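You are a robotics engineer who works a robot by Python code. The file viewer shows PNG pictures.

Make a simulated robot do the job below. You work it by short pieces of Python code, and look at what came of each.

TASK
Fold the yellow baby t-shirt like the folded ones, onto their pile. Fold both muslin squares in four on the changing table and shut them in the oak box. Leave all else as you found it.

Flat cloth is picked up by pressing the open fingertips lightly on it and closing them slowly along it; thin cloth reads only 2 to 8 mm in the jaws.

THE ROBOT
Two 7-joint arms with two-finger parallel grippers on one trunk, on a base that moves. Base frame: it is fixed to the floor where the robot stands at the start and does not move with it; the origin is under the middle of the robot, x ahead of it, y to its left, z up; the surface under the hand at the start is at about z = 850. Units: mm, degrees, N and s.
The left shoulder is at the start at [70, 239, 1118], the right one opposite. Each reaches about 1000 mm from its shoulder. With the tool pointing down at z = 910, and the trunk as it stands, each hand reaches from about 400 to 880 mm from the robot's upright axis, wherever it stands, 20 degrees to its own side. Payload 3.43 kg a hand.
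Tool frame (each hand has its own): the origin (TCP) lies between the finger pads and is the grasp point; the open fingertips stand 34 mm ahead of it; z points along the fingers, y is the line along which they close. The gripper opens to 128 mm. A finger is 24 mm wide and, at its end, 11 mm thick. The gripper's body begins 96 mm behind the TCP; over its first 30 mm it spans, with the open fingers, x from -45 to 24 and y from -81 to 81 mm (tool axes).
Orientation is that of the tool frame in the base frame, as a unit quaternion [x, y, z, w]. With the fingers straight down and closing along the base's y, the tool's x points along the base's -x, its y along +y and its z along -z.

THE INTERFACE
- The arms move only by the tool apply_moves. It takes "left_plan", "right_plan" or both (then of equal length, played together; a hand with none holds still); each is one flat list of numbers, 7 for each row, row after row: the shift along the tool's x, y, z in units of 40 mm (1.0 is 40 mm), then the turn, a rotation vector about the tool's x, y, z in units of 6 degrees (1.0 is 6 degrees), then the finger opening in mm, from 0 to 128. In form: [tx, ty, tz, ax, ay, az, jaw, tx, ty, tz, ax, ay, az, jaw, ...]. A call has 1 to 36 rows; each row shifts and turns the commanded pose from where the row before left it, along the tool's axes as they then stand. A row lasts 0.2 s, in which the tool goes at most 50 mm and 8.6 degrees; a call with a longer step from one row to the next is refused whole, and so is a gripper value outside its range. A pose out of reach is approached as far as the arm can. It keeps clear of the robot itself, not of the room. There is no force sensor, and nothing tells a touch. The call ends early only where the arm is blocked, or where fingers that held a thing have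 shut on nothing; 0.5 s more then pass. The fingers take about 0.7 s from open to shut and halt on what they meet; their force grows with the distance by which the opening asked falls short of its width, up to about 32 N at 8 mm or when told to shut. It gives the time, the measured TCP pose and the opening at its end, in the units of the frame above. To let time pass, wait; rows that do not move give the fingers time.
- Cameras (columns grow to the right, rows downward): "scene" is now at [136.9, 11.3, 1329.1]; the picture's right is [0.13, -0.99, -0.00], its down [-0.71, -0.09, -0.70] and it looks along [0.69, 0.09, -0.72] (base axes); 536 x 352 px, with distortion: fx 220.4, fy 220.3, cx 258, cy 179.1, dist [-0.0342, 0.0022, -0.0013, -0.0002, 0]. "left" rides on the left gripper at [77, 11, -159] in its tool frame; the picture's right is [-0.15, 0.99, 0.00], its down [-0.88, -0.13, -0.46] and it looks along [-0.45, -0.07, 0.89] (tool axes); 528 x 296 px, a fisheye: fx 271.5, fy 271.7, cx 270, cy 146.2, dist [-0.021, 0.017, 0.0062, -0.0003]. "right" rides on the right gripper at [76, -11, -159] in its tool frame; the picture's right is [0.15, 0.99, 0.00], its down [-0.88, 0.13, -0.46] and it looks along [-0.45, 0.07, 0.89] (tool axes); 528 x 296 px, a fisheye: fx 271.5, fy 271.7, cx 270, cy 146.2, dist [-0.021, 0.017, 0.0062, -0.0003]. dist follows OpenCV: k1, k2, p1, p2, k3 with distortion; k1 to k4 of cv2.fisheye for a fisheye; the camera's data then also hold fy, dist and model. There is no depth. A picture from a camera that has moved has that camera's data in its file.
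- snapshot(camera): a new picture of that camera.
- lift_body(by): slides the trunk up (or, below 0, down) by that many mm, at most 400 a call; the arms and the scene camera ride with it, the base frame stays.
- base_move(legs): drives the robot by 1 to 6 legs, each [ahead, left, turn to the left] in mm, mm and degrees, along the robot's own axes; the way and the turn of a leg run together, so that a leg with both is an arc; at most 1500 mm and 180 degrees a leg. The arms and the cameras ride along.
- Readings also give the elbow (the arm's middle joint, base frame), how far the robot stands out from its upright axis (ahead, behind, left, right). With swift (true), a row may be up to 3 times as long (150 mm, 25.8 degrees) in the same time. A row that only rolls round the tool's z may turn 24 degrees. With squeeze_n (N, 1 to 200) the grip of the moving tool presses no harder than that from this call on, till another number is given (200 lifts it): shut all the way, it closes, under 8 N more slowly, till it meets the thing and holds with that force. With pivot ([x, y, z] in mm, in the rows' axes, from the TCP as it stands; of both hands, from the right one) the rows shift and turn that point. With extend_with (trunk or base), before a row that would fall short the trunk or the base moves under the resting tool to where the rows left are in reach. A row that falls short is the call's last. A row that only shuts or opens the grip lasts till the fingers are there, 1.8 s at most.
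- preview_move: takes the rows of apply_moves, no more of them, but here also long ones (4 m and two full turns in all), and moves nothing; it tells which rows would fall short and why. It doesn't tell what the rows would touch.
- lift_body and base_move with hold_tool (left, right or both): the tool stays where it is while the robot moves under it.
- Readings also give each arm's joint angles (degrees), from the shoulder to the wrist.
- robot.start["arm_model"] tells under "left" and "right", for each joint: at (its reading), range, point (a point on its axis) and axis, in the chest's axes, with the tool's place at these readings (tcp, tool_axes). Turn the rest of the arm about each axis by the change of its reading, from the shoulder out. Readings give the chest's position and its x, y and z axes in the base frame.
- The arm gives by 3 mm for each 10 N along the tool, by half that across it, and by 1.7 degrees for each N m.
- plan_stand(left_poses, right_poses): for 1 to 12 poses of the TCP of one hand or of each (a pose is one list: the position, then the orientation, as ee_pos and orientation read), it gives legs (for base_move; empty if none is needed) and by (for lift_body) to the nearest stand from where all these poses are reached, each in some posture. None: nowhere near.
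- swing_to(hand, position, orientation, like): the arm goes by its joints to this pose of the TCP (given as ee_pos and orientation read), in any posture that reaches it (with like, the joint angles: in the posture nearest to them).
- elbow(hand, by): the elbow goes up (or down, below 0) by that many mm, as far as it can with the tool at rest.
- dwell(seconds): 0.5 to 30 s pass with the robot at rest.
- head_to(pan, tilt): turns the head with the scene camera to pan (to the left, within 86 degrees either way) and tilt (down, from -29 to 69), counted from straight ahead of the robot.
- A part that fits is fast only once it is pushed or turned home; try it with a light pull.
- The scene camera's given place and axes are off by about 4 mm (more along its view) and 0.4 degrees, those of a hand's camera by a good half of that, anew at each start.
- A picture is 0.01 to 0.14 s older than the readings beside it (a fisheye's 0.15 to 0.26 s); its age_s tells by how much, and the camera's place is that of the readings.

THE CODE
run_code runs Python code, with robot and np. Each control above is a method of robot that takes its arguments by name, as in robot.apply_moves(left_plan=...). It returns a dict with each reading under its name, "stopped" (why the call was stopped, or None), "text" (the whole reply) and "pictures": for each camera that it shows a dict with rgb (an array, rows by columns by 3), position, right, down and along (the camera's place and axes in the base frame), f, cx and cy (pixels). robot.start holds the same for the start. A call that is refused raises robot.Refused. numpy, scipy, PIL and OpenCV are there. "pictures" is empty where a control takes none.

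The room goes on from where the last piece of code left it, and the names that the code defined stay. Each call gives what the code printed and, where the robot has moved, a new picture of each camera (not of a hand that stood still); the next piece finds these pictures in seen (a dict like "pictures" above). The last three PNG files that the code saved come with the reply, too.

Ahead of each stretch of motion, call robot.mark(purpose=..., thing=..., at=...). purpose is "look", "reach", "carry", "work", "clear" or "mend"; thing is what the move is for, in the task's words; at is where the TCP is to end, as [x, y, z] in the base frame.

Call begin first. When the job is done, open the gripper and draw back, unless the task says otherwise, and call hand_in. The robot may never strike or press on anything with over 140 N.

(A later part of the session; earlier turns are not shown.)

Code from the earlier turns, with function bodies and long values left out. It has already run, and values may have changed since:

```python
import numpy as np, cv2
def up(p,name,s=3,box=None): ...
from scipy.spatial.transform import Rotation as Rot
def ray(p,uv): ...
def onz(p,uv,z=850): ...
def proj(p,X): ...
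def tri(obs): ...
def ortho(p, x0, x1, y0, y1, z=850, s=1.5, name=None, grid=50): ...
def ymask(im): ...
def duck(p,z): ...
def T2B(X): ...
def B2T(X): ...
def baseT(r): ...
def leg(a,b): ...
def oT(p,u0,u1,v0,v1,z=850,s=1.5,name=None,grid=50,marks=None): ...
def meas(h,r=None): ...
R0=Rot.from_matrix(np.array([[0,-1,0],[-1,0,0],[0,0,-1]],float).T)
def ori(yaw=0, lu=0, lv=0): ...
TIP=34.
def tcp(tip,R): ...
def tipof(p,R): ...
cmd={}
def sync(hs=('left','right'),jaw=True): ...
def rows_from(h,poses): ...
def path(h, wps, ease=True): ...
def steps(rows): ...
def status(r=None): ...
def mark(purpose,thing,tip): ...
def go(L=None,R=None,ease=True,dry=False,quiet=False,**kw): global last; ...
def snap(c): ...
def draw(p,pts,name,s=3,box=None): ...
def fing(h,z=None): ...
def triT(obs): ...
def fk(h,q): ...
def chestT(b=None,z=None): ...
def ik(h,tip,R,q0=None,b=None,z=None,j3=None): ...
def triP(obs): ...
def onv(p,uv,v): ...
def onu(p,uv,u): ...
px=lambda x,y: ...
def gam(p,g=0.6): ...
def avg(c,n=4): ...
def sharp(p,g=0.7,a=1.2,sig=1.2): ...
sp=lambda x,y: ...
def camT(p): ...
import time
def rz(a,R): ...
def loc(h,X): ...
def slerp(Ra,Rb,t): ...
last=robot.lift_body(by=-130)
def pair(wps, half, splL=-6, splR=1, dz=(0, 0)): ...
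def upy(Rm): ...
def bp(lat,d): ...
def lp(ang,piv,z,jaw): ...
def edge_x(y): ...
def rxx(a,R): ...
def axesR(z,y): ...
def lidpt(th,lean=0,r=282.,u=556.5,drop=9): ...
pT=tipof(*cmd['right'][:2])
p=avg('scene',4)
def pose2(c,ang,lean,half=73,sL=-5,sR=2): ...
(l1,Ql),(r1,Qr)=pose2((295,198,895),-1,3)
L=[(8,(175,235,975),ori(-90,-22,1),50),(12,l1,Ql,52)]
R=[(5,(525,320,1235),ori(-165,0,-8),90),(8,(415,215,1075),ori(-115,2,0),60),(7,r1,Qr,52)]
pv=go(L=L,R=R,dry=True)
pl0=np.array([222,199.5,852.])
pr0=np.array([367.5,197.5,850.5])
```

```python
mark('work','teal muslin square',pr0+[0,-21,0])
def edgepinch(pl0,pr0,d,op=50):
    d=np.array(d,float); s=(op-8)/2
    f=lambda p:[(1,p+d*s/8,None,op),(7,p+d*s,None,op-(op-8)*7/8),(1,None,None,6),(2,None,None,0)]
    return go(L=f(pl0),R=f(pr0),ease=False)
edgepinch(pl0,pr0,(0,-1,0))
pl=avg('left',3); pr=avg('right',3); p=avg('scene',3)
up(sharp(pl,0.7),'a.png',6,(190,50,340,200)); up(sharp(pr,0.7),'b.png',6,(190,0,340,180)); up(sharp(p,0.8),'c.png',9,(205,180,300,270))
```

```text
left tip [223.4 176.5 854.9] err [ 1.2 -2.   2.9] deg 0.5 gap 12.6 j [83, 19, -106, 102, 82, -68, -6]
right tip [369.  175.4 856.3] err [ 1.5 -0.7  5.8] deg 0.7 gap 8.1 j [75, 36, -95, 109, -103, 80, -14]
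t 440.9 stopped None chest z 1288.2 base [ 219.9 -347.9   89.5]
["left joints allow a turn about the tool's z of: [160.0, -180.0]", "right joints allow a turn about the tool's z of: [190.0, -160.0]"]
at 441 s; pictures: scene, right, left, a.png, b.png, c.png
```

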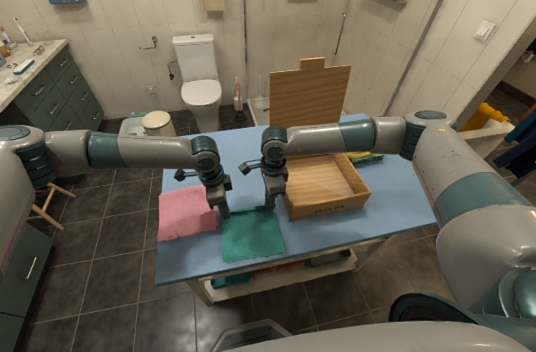

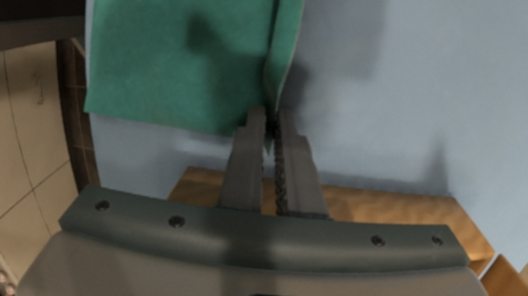

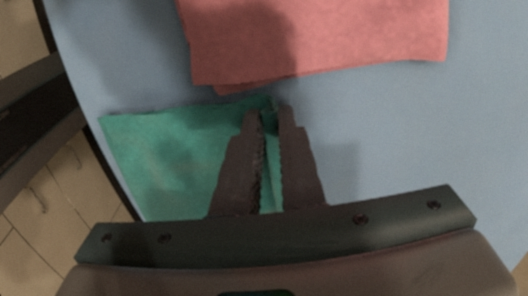

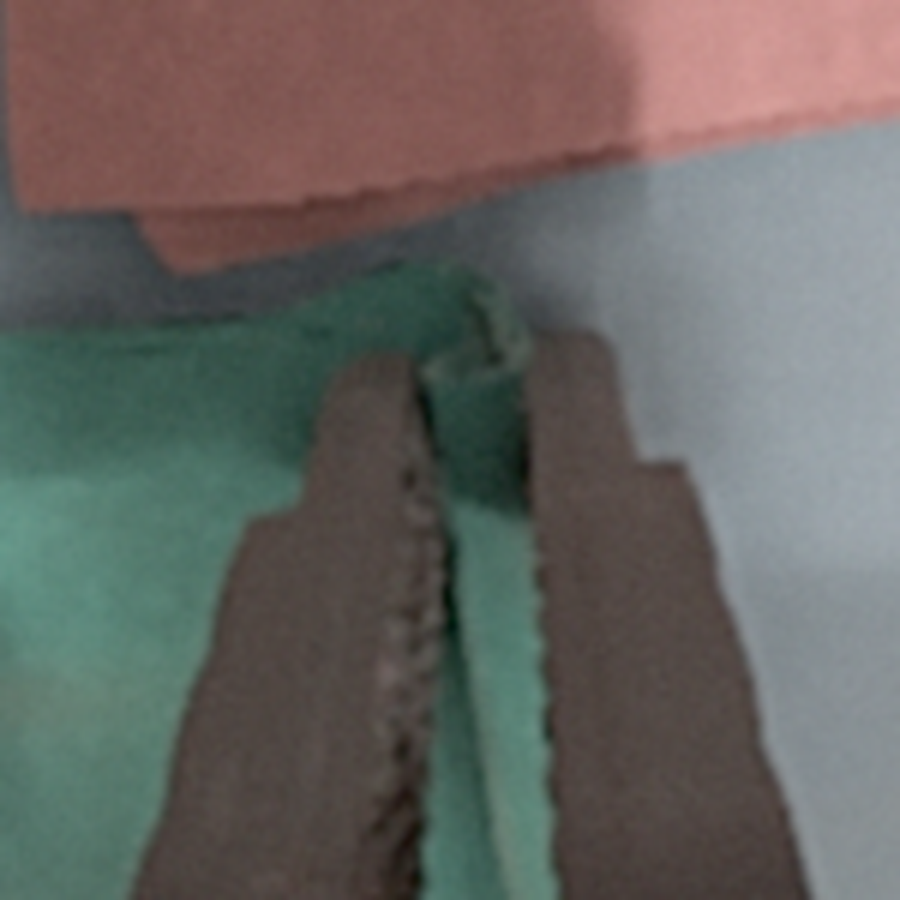

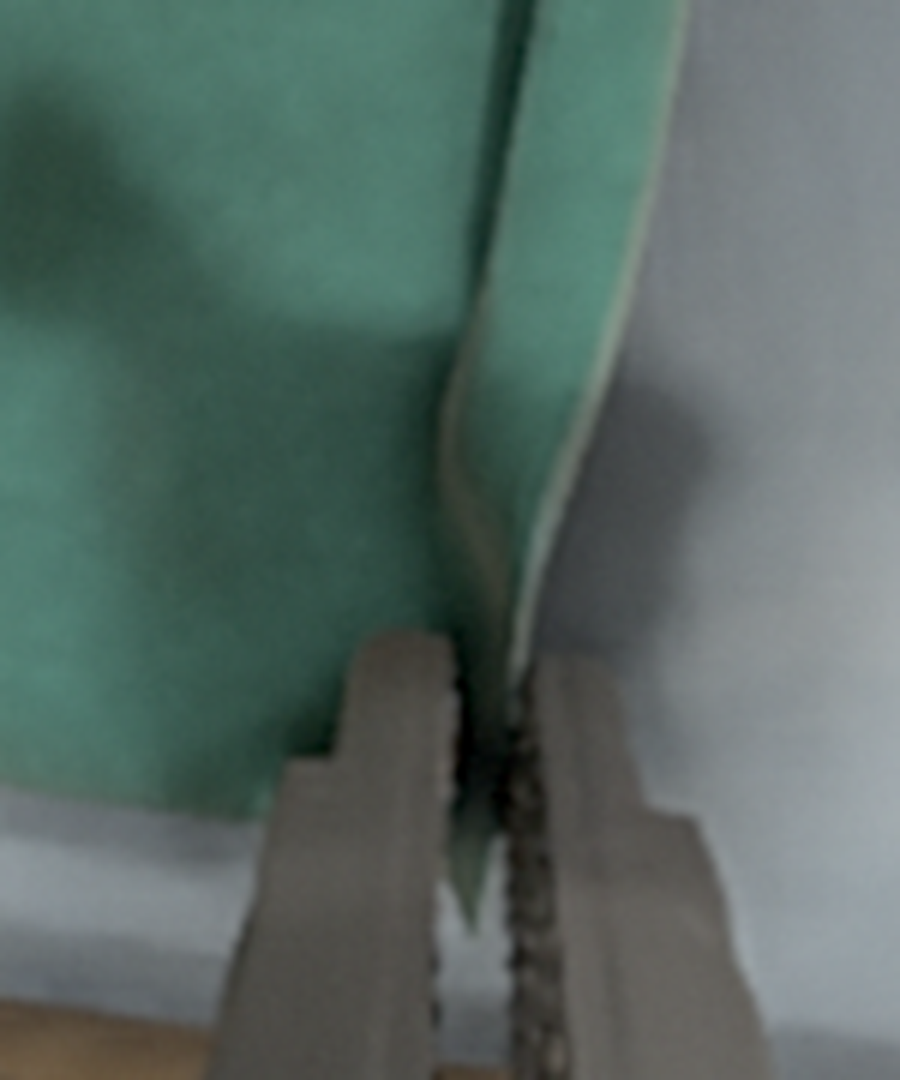

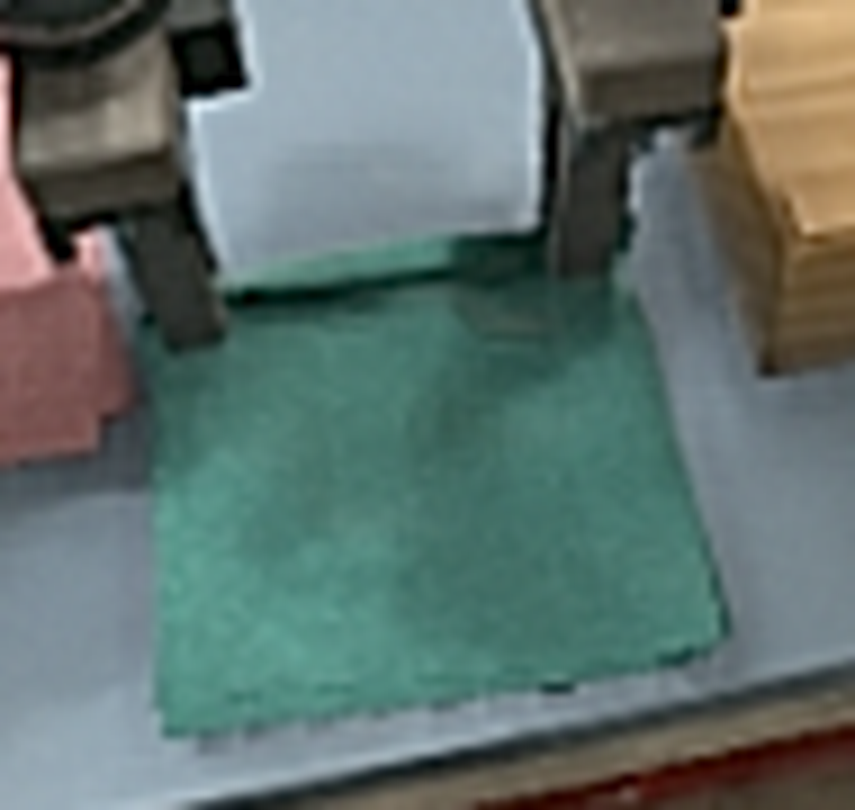

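```python
L,R=pair([(3,(295,165,895),-1,2,0),(6,(305,140,1030),-1,-4,0),(5,(410,205,1108),0,-12,0),(7,(556,315,1100),0,-22,0)],73,-5,2)
pv=go(L=L,R=R,dry=True)
if 'every row' in pv['text']:
    mark('carry','teal muslin square',R[-1][1])
    go(L=L,R=R)
    time.sleep(1.5)
    pl=avg('left',3); pr=avg('right',3); p=avg('scene',3)
    up(sharp(pl,0.7),'a.png',4,(150,0,390,200)); up(sharp(pr,0.7),'b.png',4,(150,0,390,200)); up(sharp(p,0.7),'c.png',6,(250,80,410,230))
```

```text
[(np.float64(34.6), np.float64(1.6), 21), (np.float64(34.9), np.float64(1.6), 21)] 1.0
every row is in reach
left tip [ 482.8  313.2 1100.8] err [-0.6 -1.6  0.8] deg 0.7 gap 12.2 j [102, -15, -97, 67, 84, -77, -7]
right tip [ 628.8  315.7 1101.6] err [-0.4  0.8  1.7] deg 0.5 gap 4.4 j [92, 63, -82, 105, -100, 82, -48]
t 446.4 stopped None chest z 1289.0 base [ 219.8 -347.9   89.5]
["left joints allow a turn about the tool's z of: [160.0, -180.0]", "right joints allow a turn about the tool's z of: [220.0, -120.0]"]
at 447 s; pictures: scene, right, left, a.png, b.png, c.png
```

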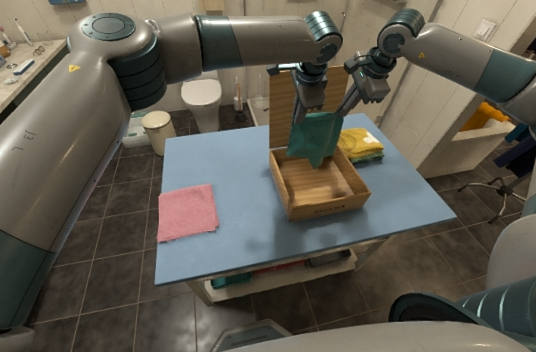

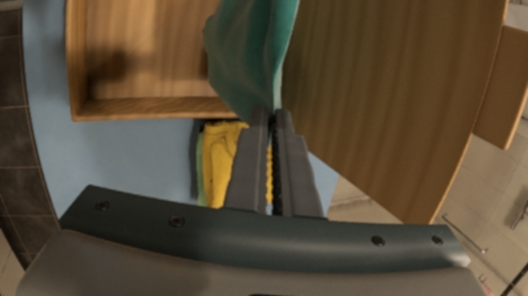

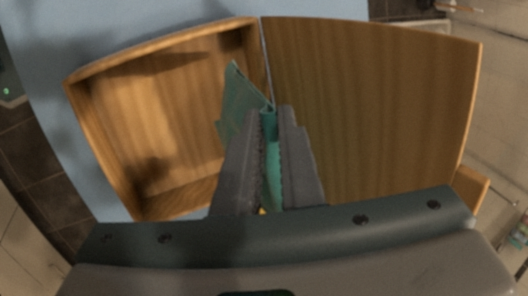

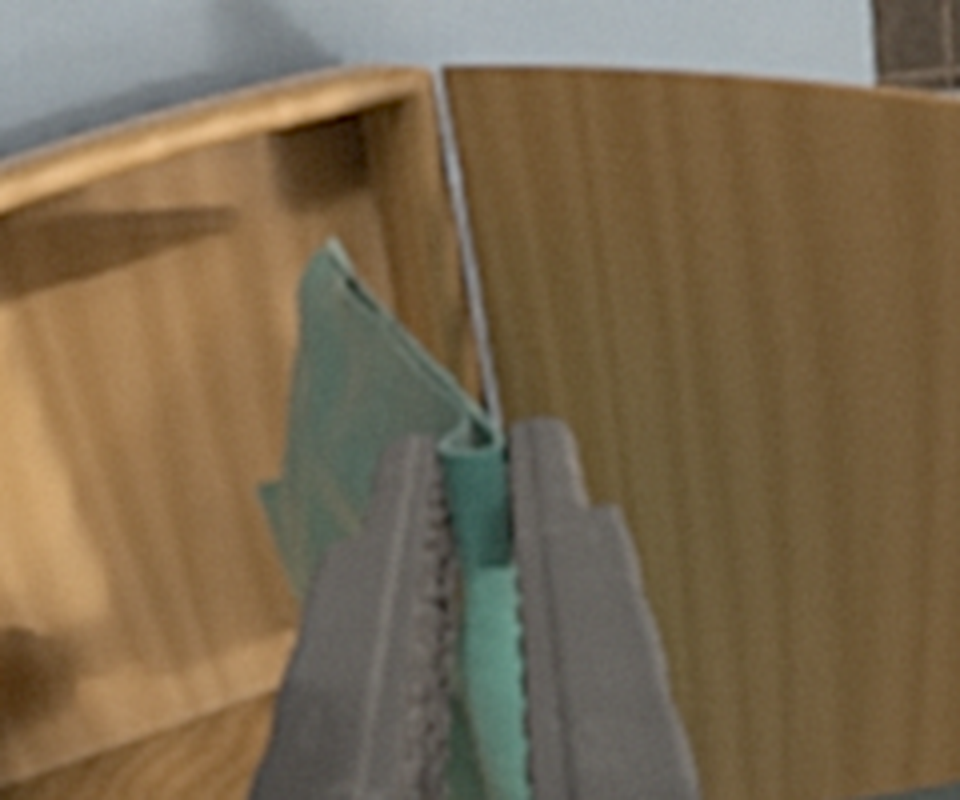

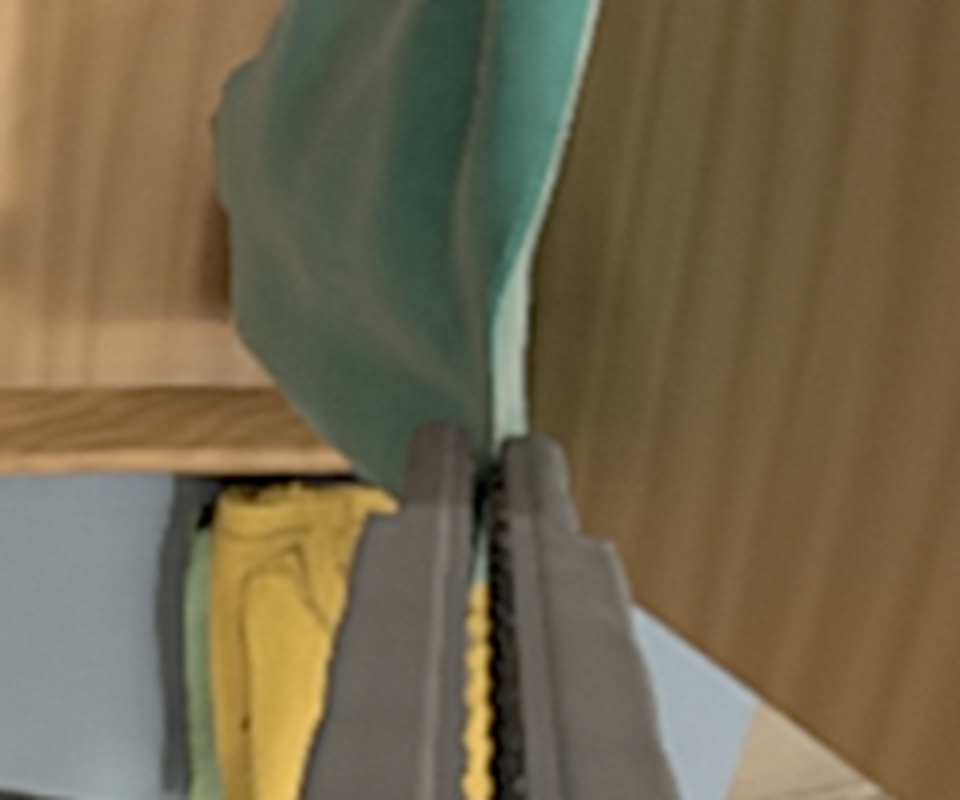

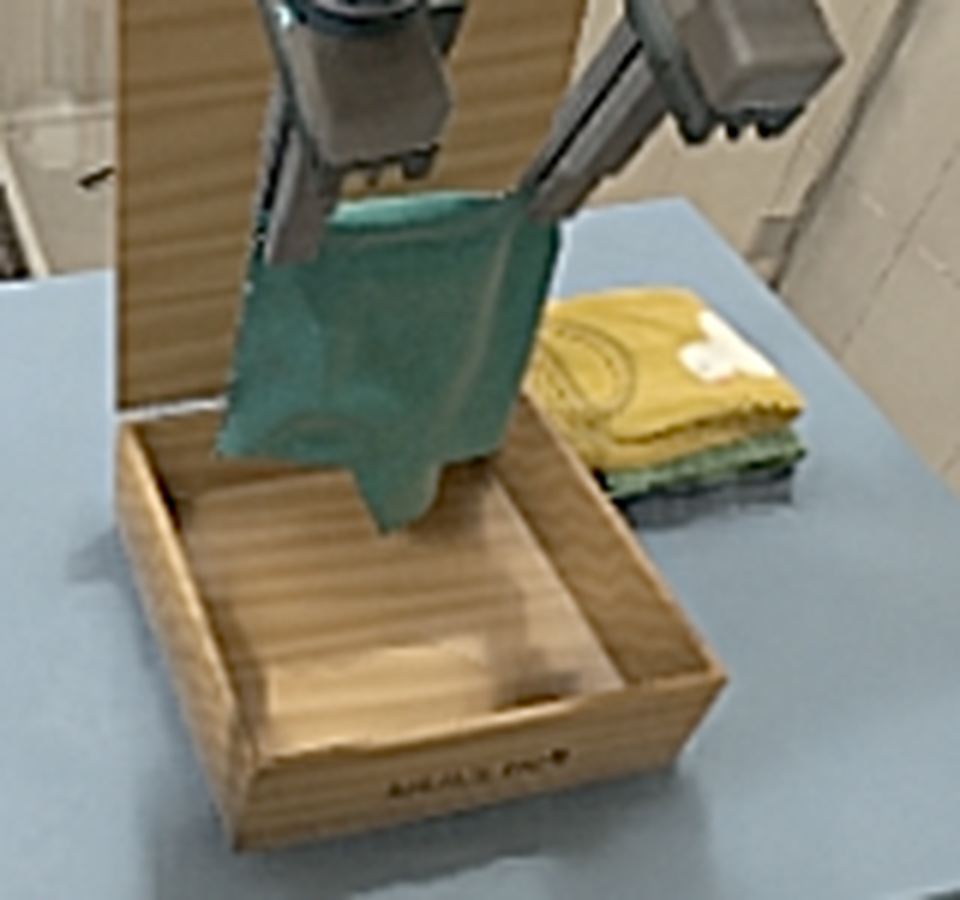

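```python
time.sleep(2)
pl=avg('left',6); pr=avg('right',6); p=avg('scene',8)
up(sharp(p,0.6),'a.png',13,(278,100,355,178))
up(sharp(pr,0.6),'b.png',8,(190,0,320,150))
up(sharp(pl,0.6),'c.png',9,(200,45,310,175))
print(triP([(p,(314,168.5)),(pl,(215,121.5))]),triP([(p,(314,168.5)),(pr,(203,31))]))
print(triP([(p,(286.3,156)),(pl,(233,59.5))]))
print(triP([(p,(332.5,155)),(pr,(209,82))]))
```

```text
(array([577.6, 293.9, 872.5]), [array([-0.7,  0.3]), array([0.4, 1.7])]) (array([576.3, 290.3, 878.9]), [array([-0.4, -0.1]), array([-0.7,  0.8])])
(array([473.2, 332.7, 924.7]), [array([-0.8,  0.1]), array([0. , 2.1])])
(array([641.5, 297.8, 928.9]), [array([-0.4, -0.1]), array([-0.6,  0.9])])
at 447 s; pictures: a.png, b.png, c.png
```

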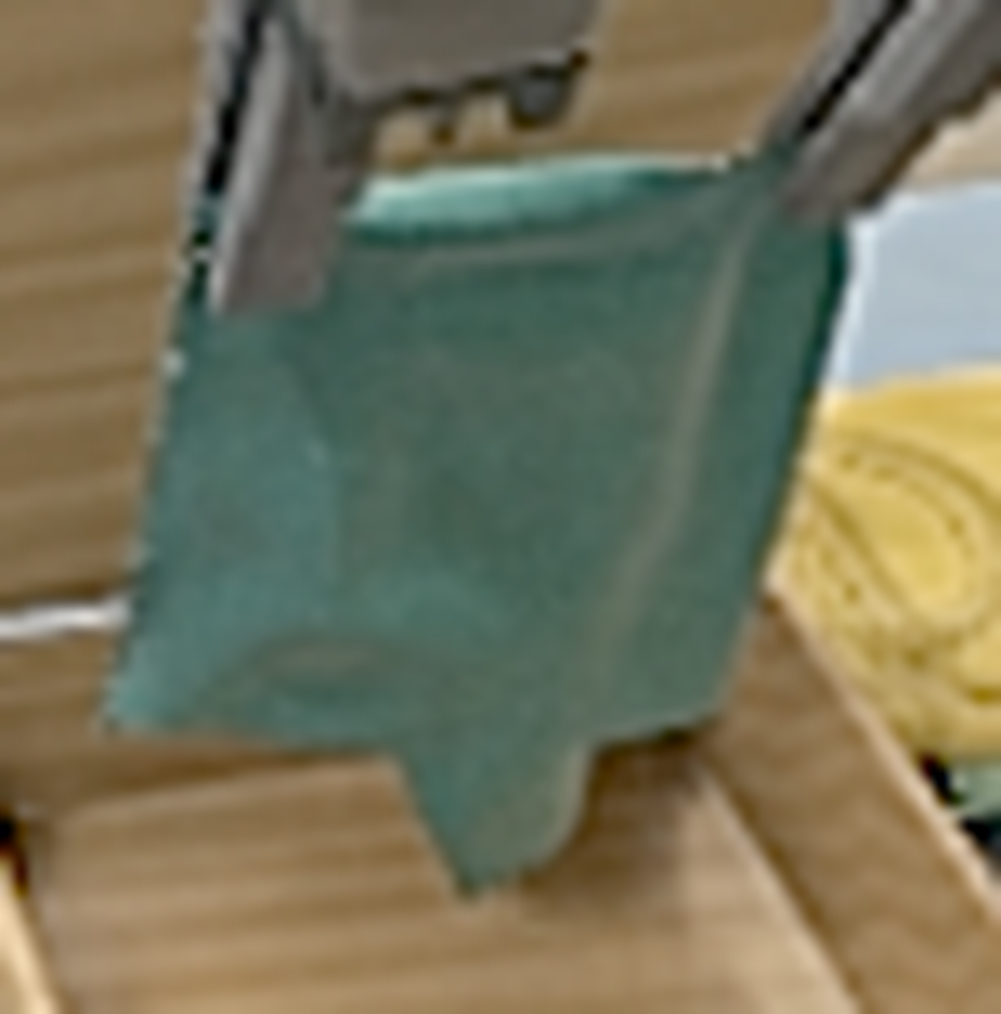

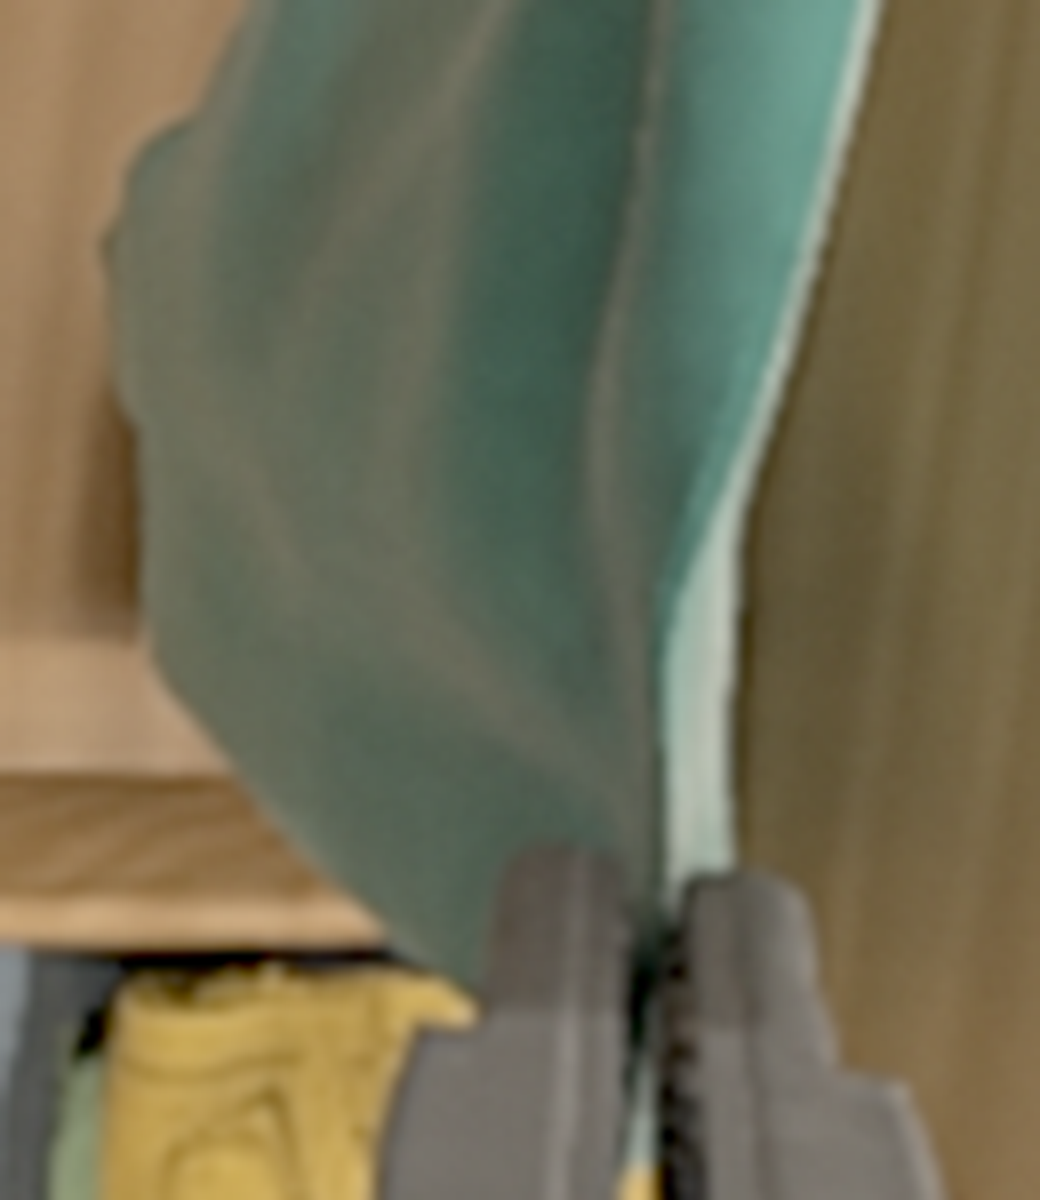

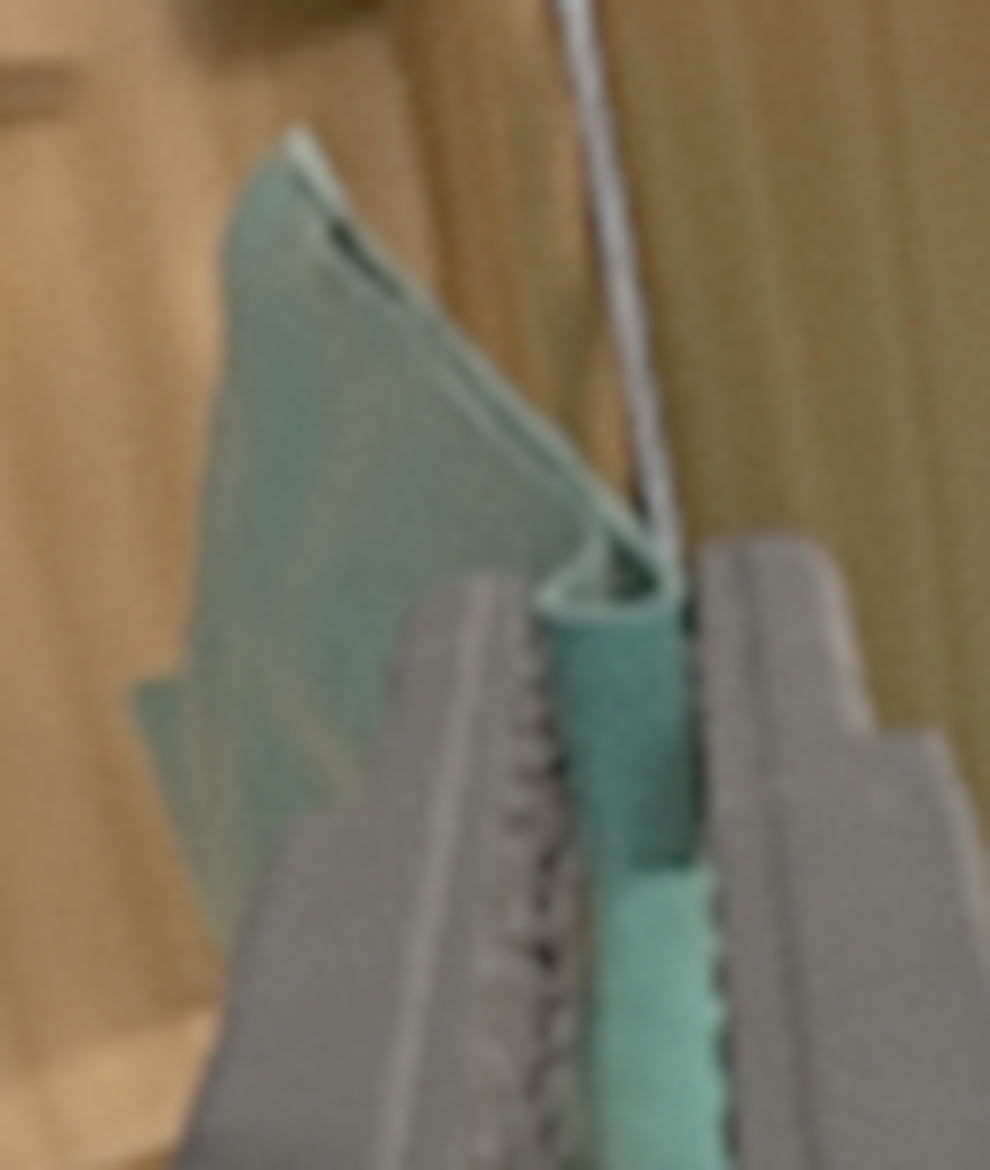

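```python
status()
ps=avg('scene',4); up(ps,'a.png',3)
pl=avg('left',3); up(pl,'b.png',2)
pr=avg('right',3); up(pr,'c.png',2)
```

```text
left tip [ 482.8  313.2 1100.8] err [-0.6 -1.6  0.8] deg 0.7 gap 12.2 j [102, -15, -97, 67, 84, -77, -7]
right tip [ 628.8  315.7 1101.6] err [-0.4  0.8  1.7] deg 0.5 gap 4.4 j [92, 63, -82, 105, -100, 82, -48]
t 446.4 stopped None chest z 1289.0 base [ 219.8 -347.9   89.5]
at 447 s; pictures: a.png, b.png, c.png
```

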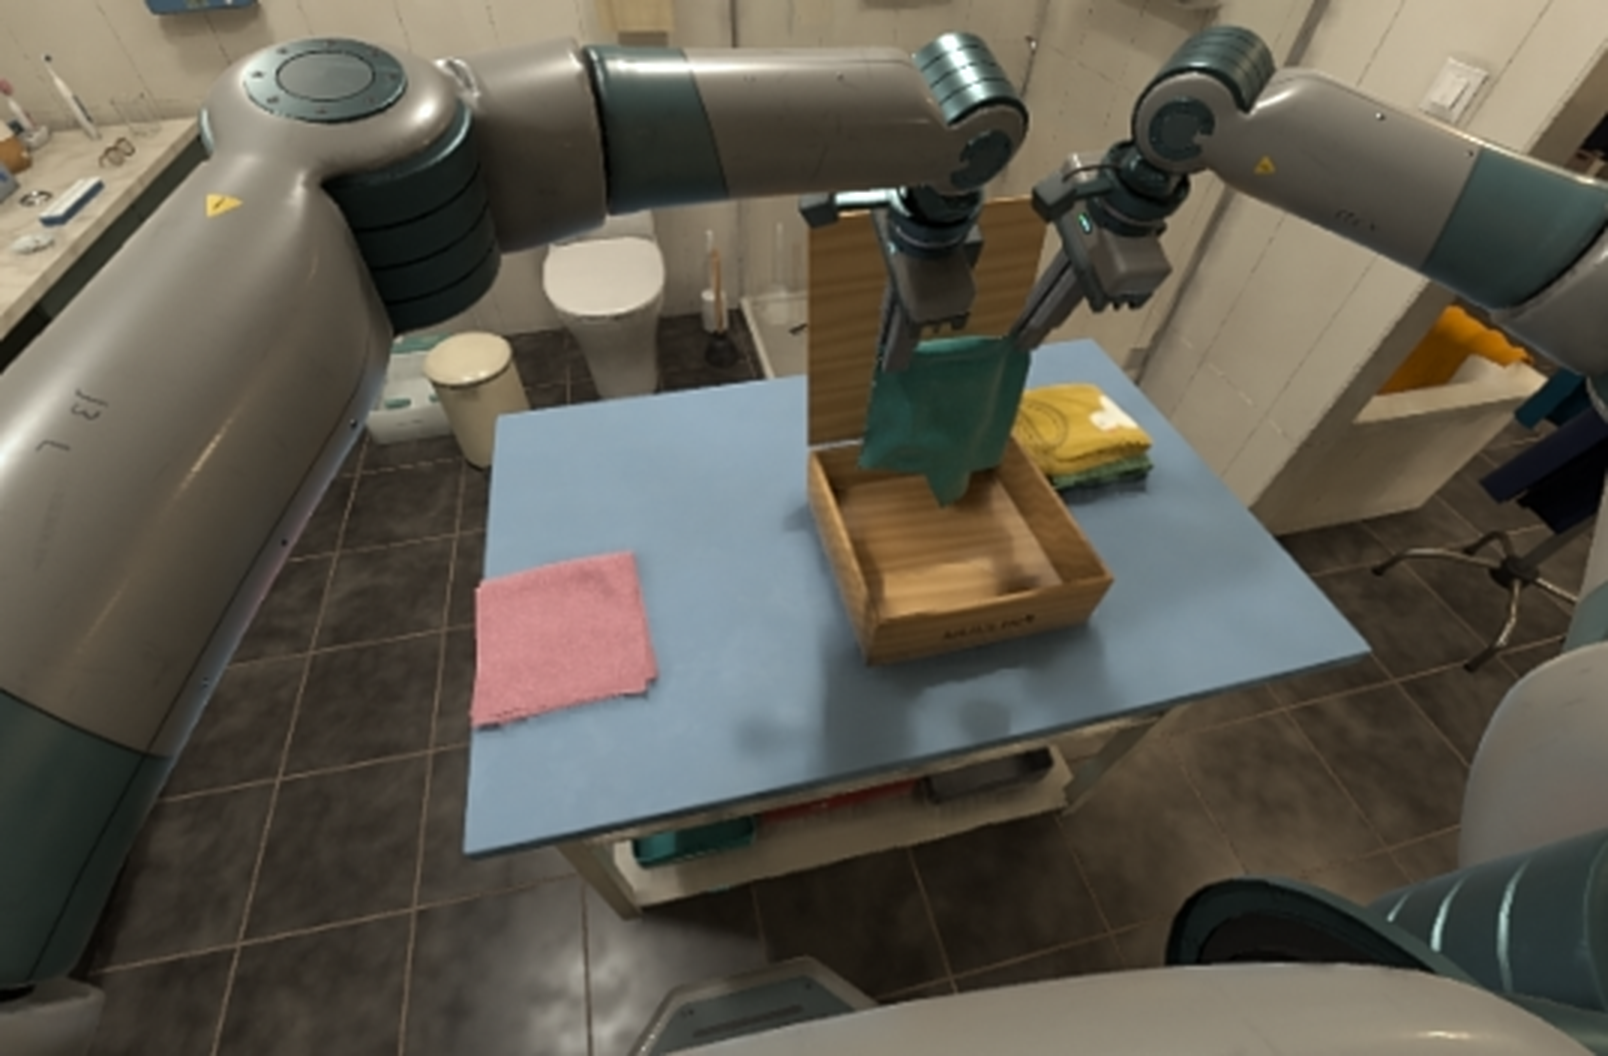

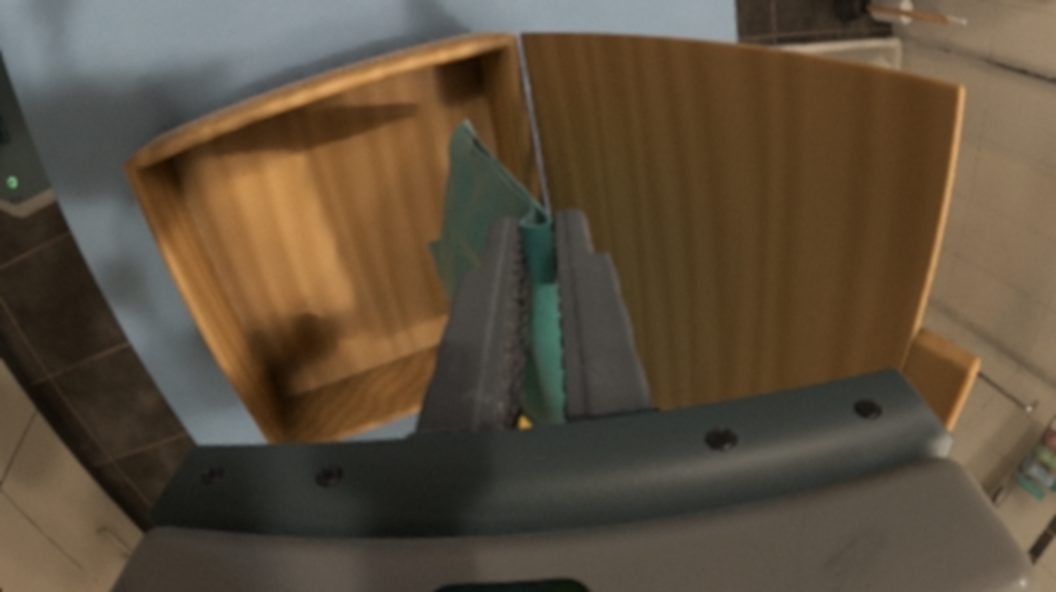

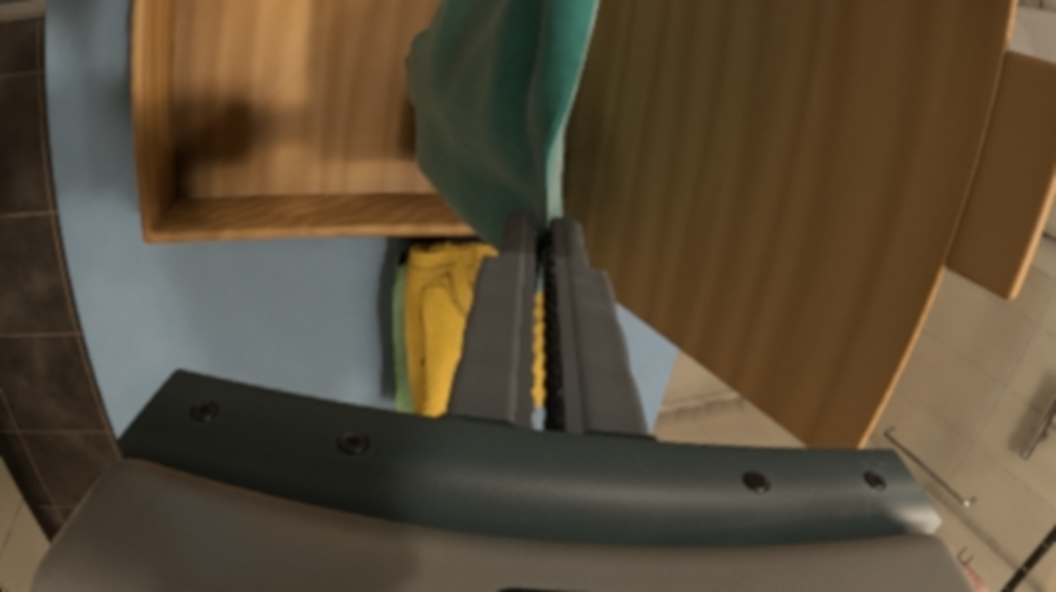

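```python
ps=avg('scene',8); up(sharp(ps,0.6),'a.png',12,(275,100,355,180))
pl=avg('left',8); up(sharp(pl,0.6),'b.png',8,(200,45,320,165))
pr=avg('right',8); up(sharp(pr,0.6),'c.png',7,(180,0,330,150))
```

```text
at 447 s; pictures: a.png, b.png, c.png
```

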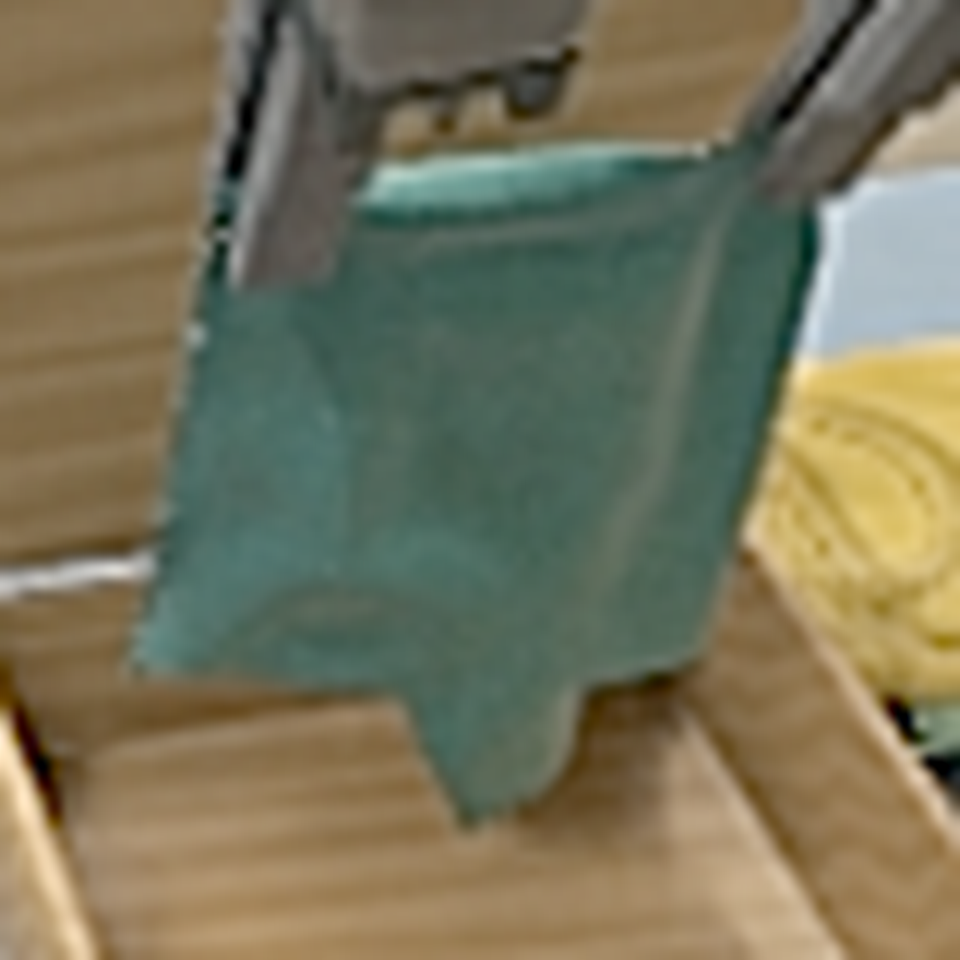

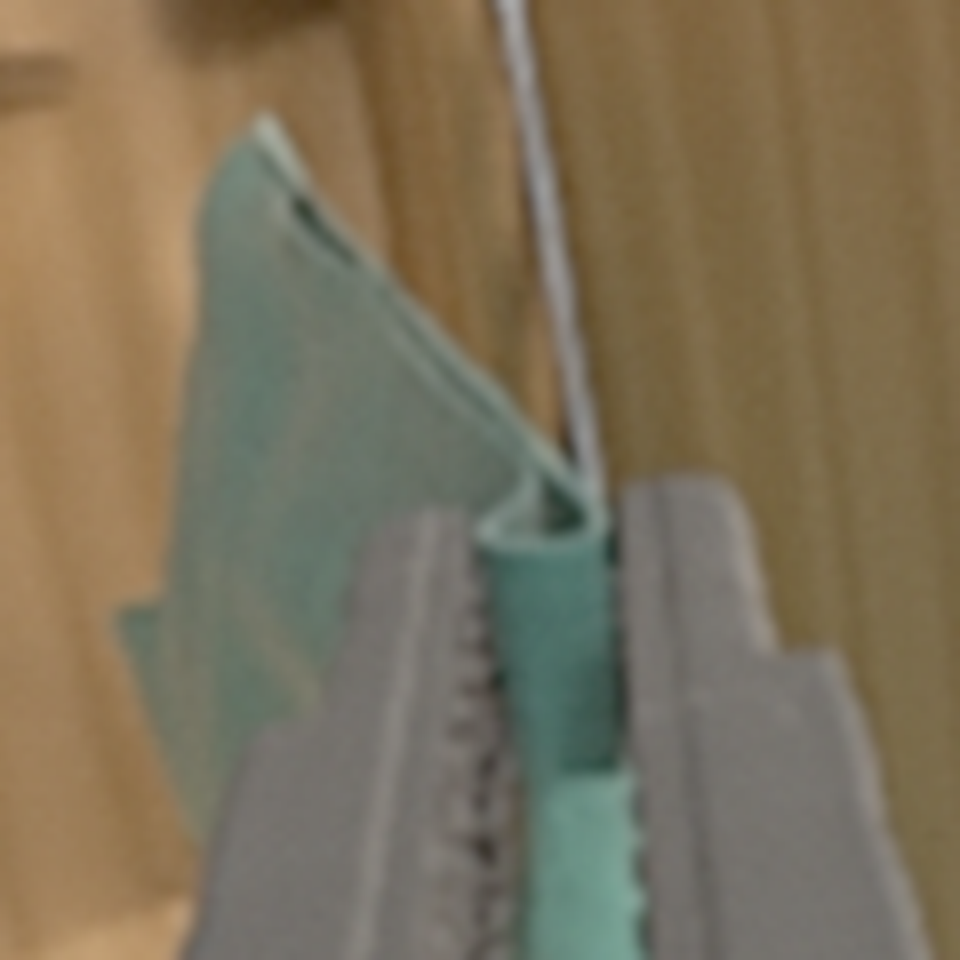

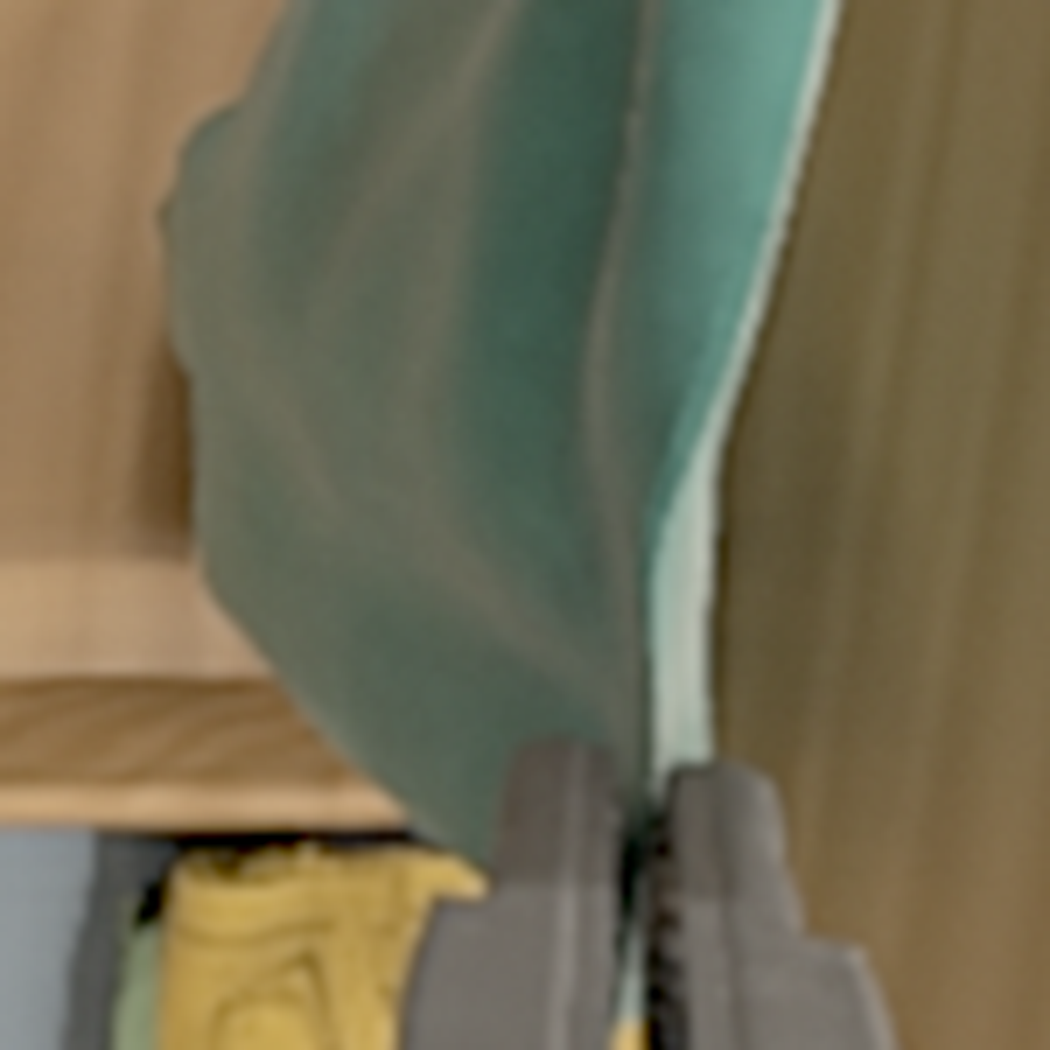

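```python
am=robot.start['arm_model']
for h in('left','right'):
    m=am[h]
    try:
        print(h,[j['range'] for j in m['joints']])
    except Exception as e:
        print(m)
print(R0.as_matrix().round(2)); print(B2T([0,0,0]), TIP)
for h in('left','right'): print(h, cmd[h][0].round(1), cmd[h][1].as_matrix().round(2).T.tolist(), B2T(last[h+'_elbow']).round() if h+'_elbow' in last else '')
print(last['text'])
```

```text
{'at': [108.46, 42.48, -97.45, 81.46, 102.59, -96.99, 38.87], 'range': [[-66.0, 170.0], [-23.0, 147.0], [-147.0, 147.0], [2.0, 144.0], [-164.0, 164.0], [-115.0, 115.0], [-172.0, 172.0]], 'point': [[65.1, 162.8, 0.7], [65.1, 238.9, 0.8], [154.9, 325.7, 31.2], [386.4, 504.3, 105.2], [488.9, 462.6, 126.0], [665.6, 320.0, 154.8], [665.9, 320.1, 99.8]], 'axis': [[0.0, -1.0, -0.0004], [-0.3208, -0.0004, 0.9472], [-0.6985, -0.6753, -0.2369], [0.2352, 0.096, -0.9672], [-0.7721, 0.6229, -0.1259], [-0.6275, -0.7786, -0.0045], [-0.0061, -0.0009, 1.0]], 'slides': [False, False, False, False, False, False, False], 'tcp': [667.0, 320.2, -81.2], 'tool_axes': [[-1.0, -0.0001, -0.0061], [-0.0001, 1.0, 0.0009], [0.0061, 0.0009, -1.0]]}
{'at': [108.96, 36.13, -85.77, 115.1, -69.76, 97.1, -99.06], 'range': [[-66.0, 170.0], [-23.0, 147.0], [-147.0, 147.0], [2.0, 144.0], [-164.0, 164.0], [-115.0, 115.0], [-172.0, 172.0]], 'point': [[65.1, -163.8, 0.6], [65.1, -239.9, 0.5], [163.1, -315.7, 34.7], [409.2, -466.3, 122.9], [456.0, -367.1, 148.0], [492.0, -142.9, 176.8], [492.6, -142.8, 121.8]], 'axis': [[0.0, -1.0, -0.0004], [0.3291, 0.0004, -0.9443], [0.7627, -0.5898, 0.2655], [-0.3693, -0.06, 0.9274], [0.1573, 0.9795, 0.126], [-0.9871, 0.1597, -0.0096], [0.0099, 0.0009, -1.0]], 'slides': [False, False, False, False, False, False, False], 'tcp': [494.4, -142.7, -59.2], 'tool_axes':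 [[-0.9999, 0.0023, -0.0099], [0.0023, 1.0, 0.0009], [0.0099, 0.0009, -1.0]]}
[[ 0. -1.  0.]
 [-1.  0. -0.]
 [ 0.  0. -1.]]
[-409.64146512  119.35606416    0.        ] 34.0
left [ 480.   302.3 1131.4] [[-1.0, 0.03, -0.08], [-0.0, 0.93, 0.37], [0.09, 0.37, -0.92]] [ 127.  121. 1371.]
right [ 630.2  302.3 1131.5] [[-1.0, -0.01, 0.03], [-0.0, 0.93, 0.37], [-0.03, 0.37, -0.93]] [ 831.  -58. 1301.]
t: 446.4
left_ee_pos: [906.9, 30.5, 1132.2]
left_orientation: [0.091, 0.977, 0.183, 0.064]
left_finger_gap: 12.2
left_joint angles: [102.1, -14.7, -96.9, 66.7, 83.7, -76.8, -7.3]
left_elbow: [529.0, -88.0, 1371.0]
right_ee_pos: [1055.5, 7.8, 1133.2]
right_orientation: [0.079, 0.979, 0.189, 0.002]
right_finger_gap: 4.4
right_joint angles: [91.7, 63.0, -81.8, 105.2, -100.2, 81.8, -48.4]
right_elbow: [1194.0, -382.0, 1301.0]
left joints allow a turn about the tool's z of: [160.0, -180.0]
right joints allow a turn about the tool's z of: [220.0, -120.0]
trunk travel left (down, up): [-769.0, 171.0]
robot x, y, heading: [542.7, -565.7, 79.9]
stands out: [680.0, 300.0, 310.0, 690.0]
chest position: [550.6, -560.7, 1289.0]
chest axes: [[0.1727, 0.985, -0.0043], [-0.985, 0.1728, 0.0025], [0.0032, 0.0038, 1.0]]
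head pan, tilt: [-12.0, 50.0]
at 447 s; pictures: none, as the robot has not moved
```

```python
def oriL(lu,lean=0,yaw=-90): return Rot.from_euler('x',-lean,degrees=True)*ori(yaw,lu,0)
q=last['right_joint angles']
for tip,Rm in [((330,200,1180),oriL(2,-15)),((330,200,1170),oriL(0,-10,-180)),((330,200,1160),oriL(0,-10,-270)),((330,200,1160),oriL(30,-10,-270)),((400,200,1130),oriL(35,-10,-270)),((635,315,1130),oriL(25,-22,-270)),((635,335,1040),oriL(20,-22,-270)),((635,165,872),oriL(15,-22,-270))]:
    r=ik('right',np.array(tip,float),Rm,q0=q); print(tip,r); q=r[0]
q=last['left_joint angles']
for tip,Rm in [((215,200,1085),oriL(-45,-15)),((200,200,1040),oriL(-60,0)),((300,200,980),oriL(-60,0)),((235,200,1130),oriL(-5,-10)),((480,315,1130),oriL(-5,-22)),((480,165,872),oriL(-5,-22))]:
    r=ik('left',np.array(tip,float),Rm,q0=q); print(tip,r); q=r[0]
```

```text
(330, 200, 1180) ([104, 33, -82, 118, -87, 95, -5], 0.0, [669.0, 82.0, 1384.0])
(330, 200, 1170) ([102, 31, -82, 114, -84, 98, 83], 0.0, [657.0, 91.0, 1377.0])
(330, 200, 1160) ([101, 31, -82, 115, -85, 97, 174], 0.0, [658.0, 92.0, 1369.0])
(330, 200, 1160) ([97, 49, -82, 119, -78, 68, 158], 0.0, [766.0, 18.0, 1330.0])
(400, 200, 1130) ([91, 60, -82, 118, -73, 63, 142], 0.0, [819.0, -44.0, 1299.0])
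(635, 315, 1130) ([92, 68, -82, 91, -73, 71, 107], 0.0, [848.0, -95.0, 1300.0])
(635, 335, 1040) ([83, 66, -82, 91, -83, 64, 109], 0.0, [839.0, -79.0, 1268.0])
(635, 165, 872) ([56, 80, -82, 117, -109, 44, 127], 0.0, [878.0, -196.0, 1236.0])
(215, 200, 1085) ([92, 45, -97, 123, 86, -38, -16], 0.0, [-297.0, 50.0, 1301.0])
(200, 200, 1040) ([81, 49, -97, 111, 127, -31, -56], 0.0, [-317.0, 28.0, 1241.0])
(300, 200, 980) ([75, 36, -97, 107, 110, -24, -43], 0.0, [-240.0, 78.0, 1191.0])
(235, 200, 1130) ([109, 19, -97, 110, 97, -78, 0], 0.0, [-124.0, 118.0, 1424.0])
(480, 315, 1130) ([104, -16, -97, 63, 87, -78, -10], 0.0, [134.0, 113.0, 1388.0])
(480, 165, 872) ([70, -14, -97, 86, 49, -87, 13], 0.0, [122.0, 105.0, 1151.0])
at 447 s; pictures: none, as the robot has not moved
```

```python
G=np.array([570,235,1200.])
mark('mend','teal muslin square',G)
L=[(4,(458,275,1145),oriL(-15,-18),0),(4,(446,235,1124),oriL(-35,-10),0)]
R=[(4,(602,275,1165),oriL(1,-19),0),(4,G,oriL(0,-15),0)]
go(L=L,R=R)
L=[(2,(442,235,1124),oriL(-40,-8),45),(4,(405,235,1105),oriL(-52,0),64)]
go(L=L)
ps=avg('scene',3); up(sharp(ps,0.7),'a.png',6,(230,50,390,210))
```

```text
left tip [ 445.   233.4 1125.9] err [-1.3 -1.4  1.7] deg 0.9 gap 12.2 j [94, 9, -86, 97, 86, -58, -2]
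right tip [ 569.3  236.2 1201.5] err [-0.8  1.4  1.6] deg 0.6 gap 4.4 j [104, 59, -80, 112, -87, 99, -37]
t 449.6 stopped None chest z 1289.0 base [ 219.8 -347.9   89.5]
["left joints allow a turn about the tool's z of: [170.0, -200.0]", "right joints allow a turn about the tool's z of: [210.0, -130.0]"]
left tip [ 404.2  233.5 1106.2] err [-0.9 -1.3  1.2] deg 0.4 gap 64.4 j [81, 20, -79, 100, 95, -48, -16]
right tip [ 570.1  236.  1201.9] err [-0.   1.2  2. ] deg 0.6 gap 4.4 j [104, 59, -80, 112, -87, 99, -37]
t 451.5 stopped None chest z 1289.0 base [ 219.8 -347.9   89.5]
["left joints allow a turn about the tool's z of: [150.0, -230.0]"]
at 452 s; pictures: scene, right, left, a.png
```

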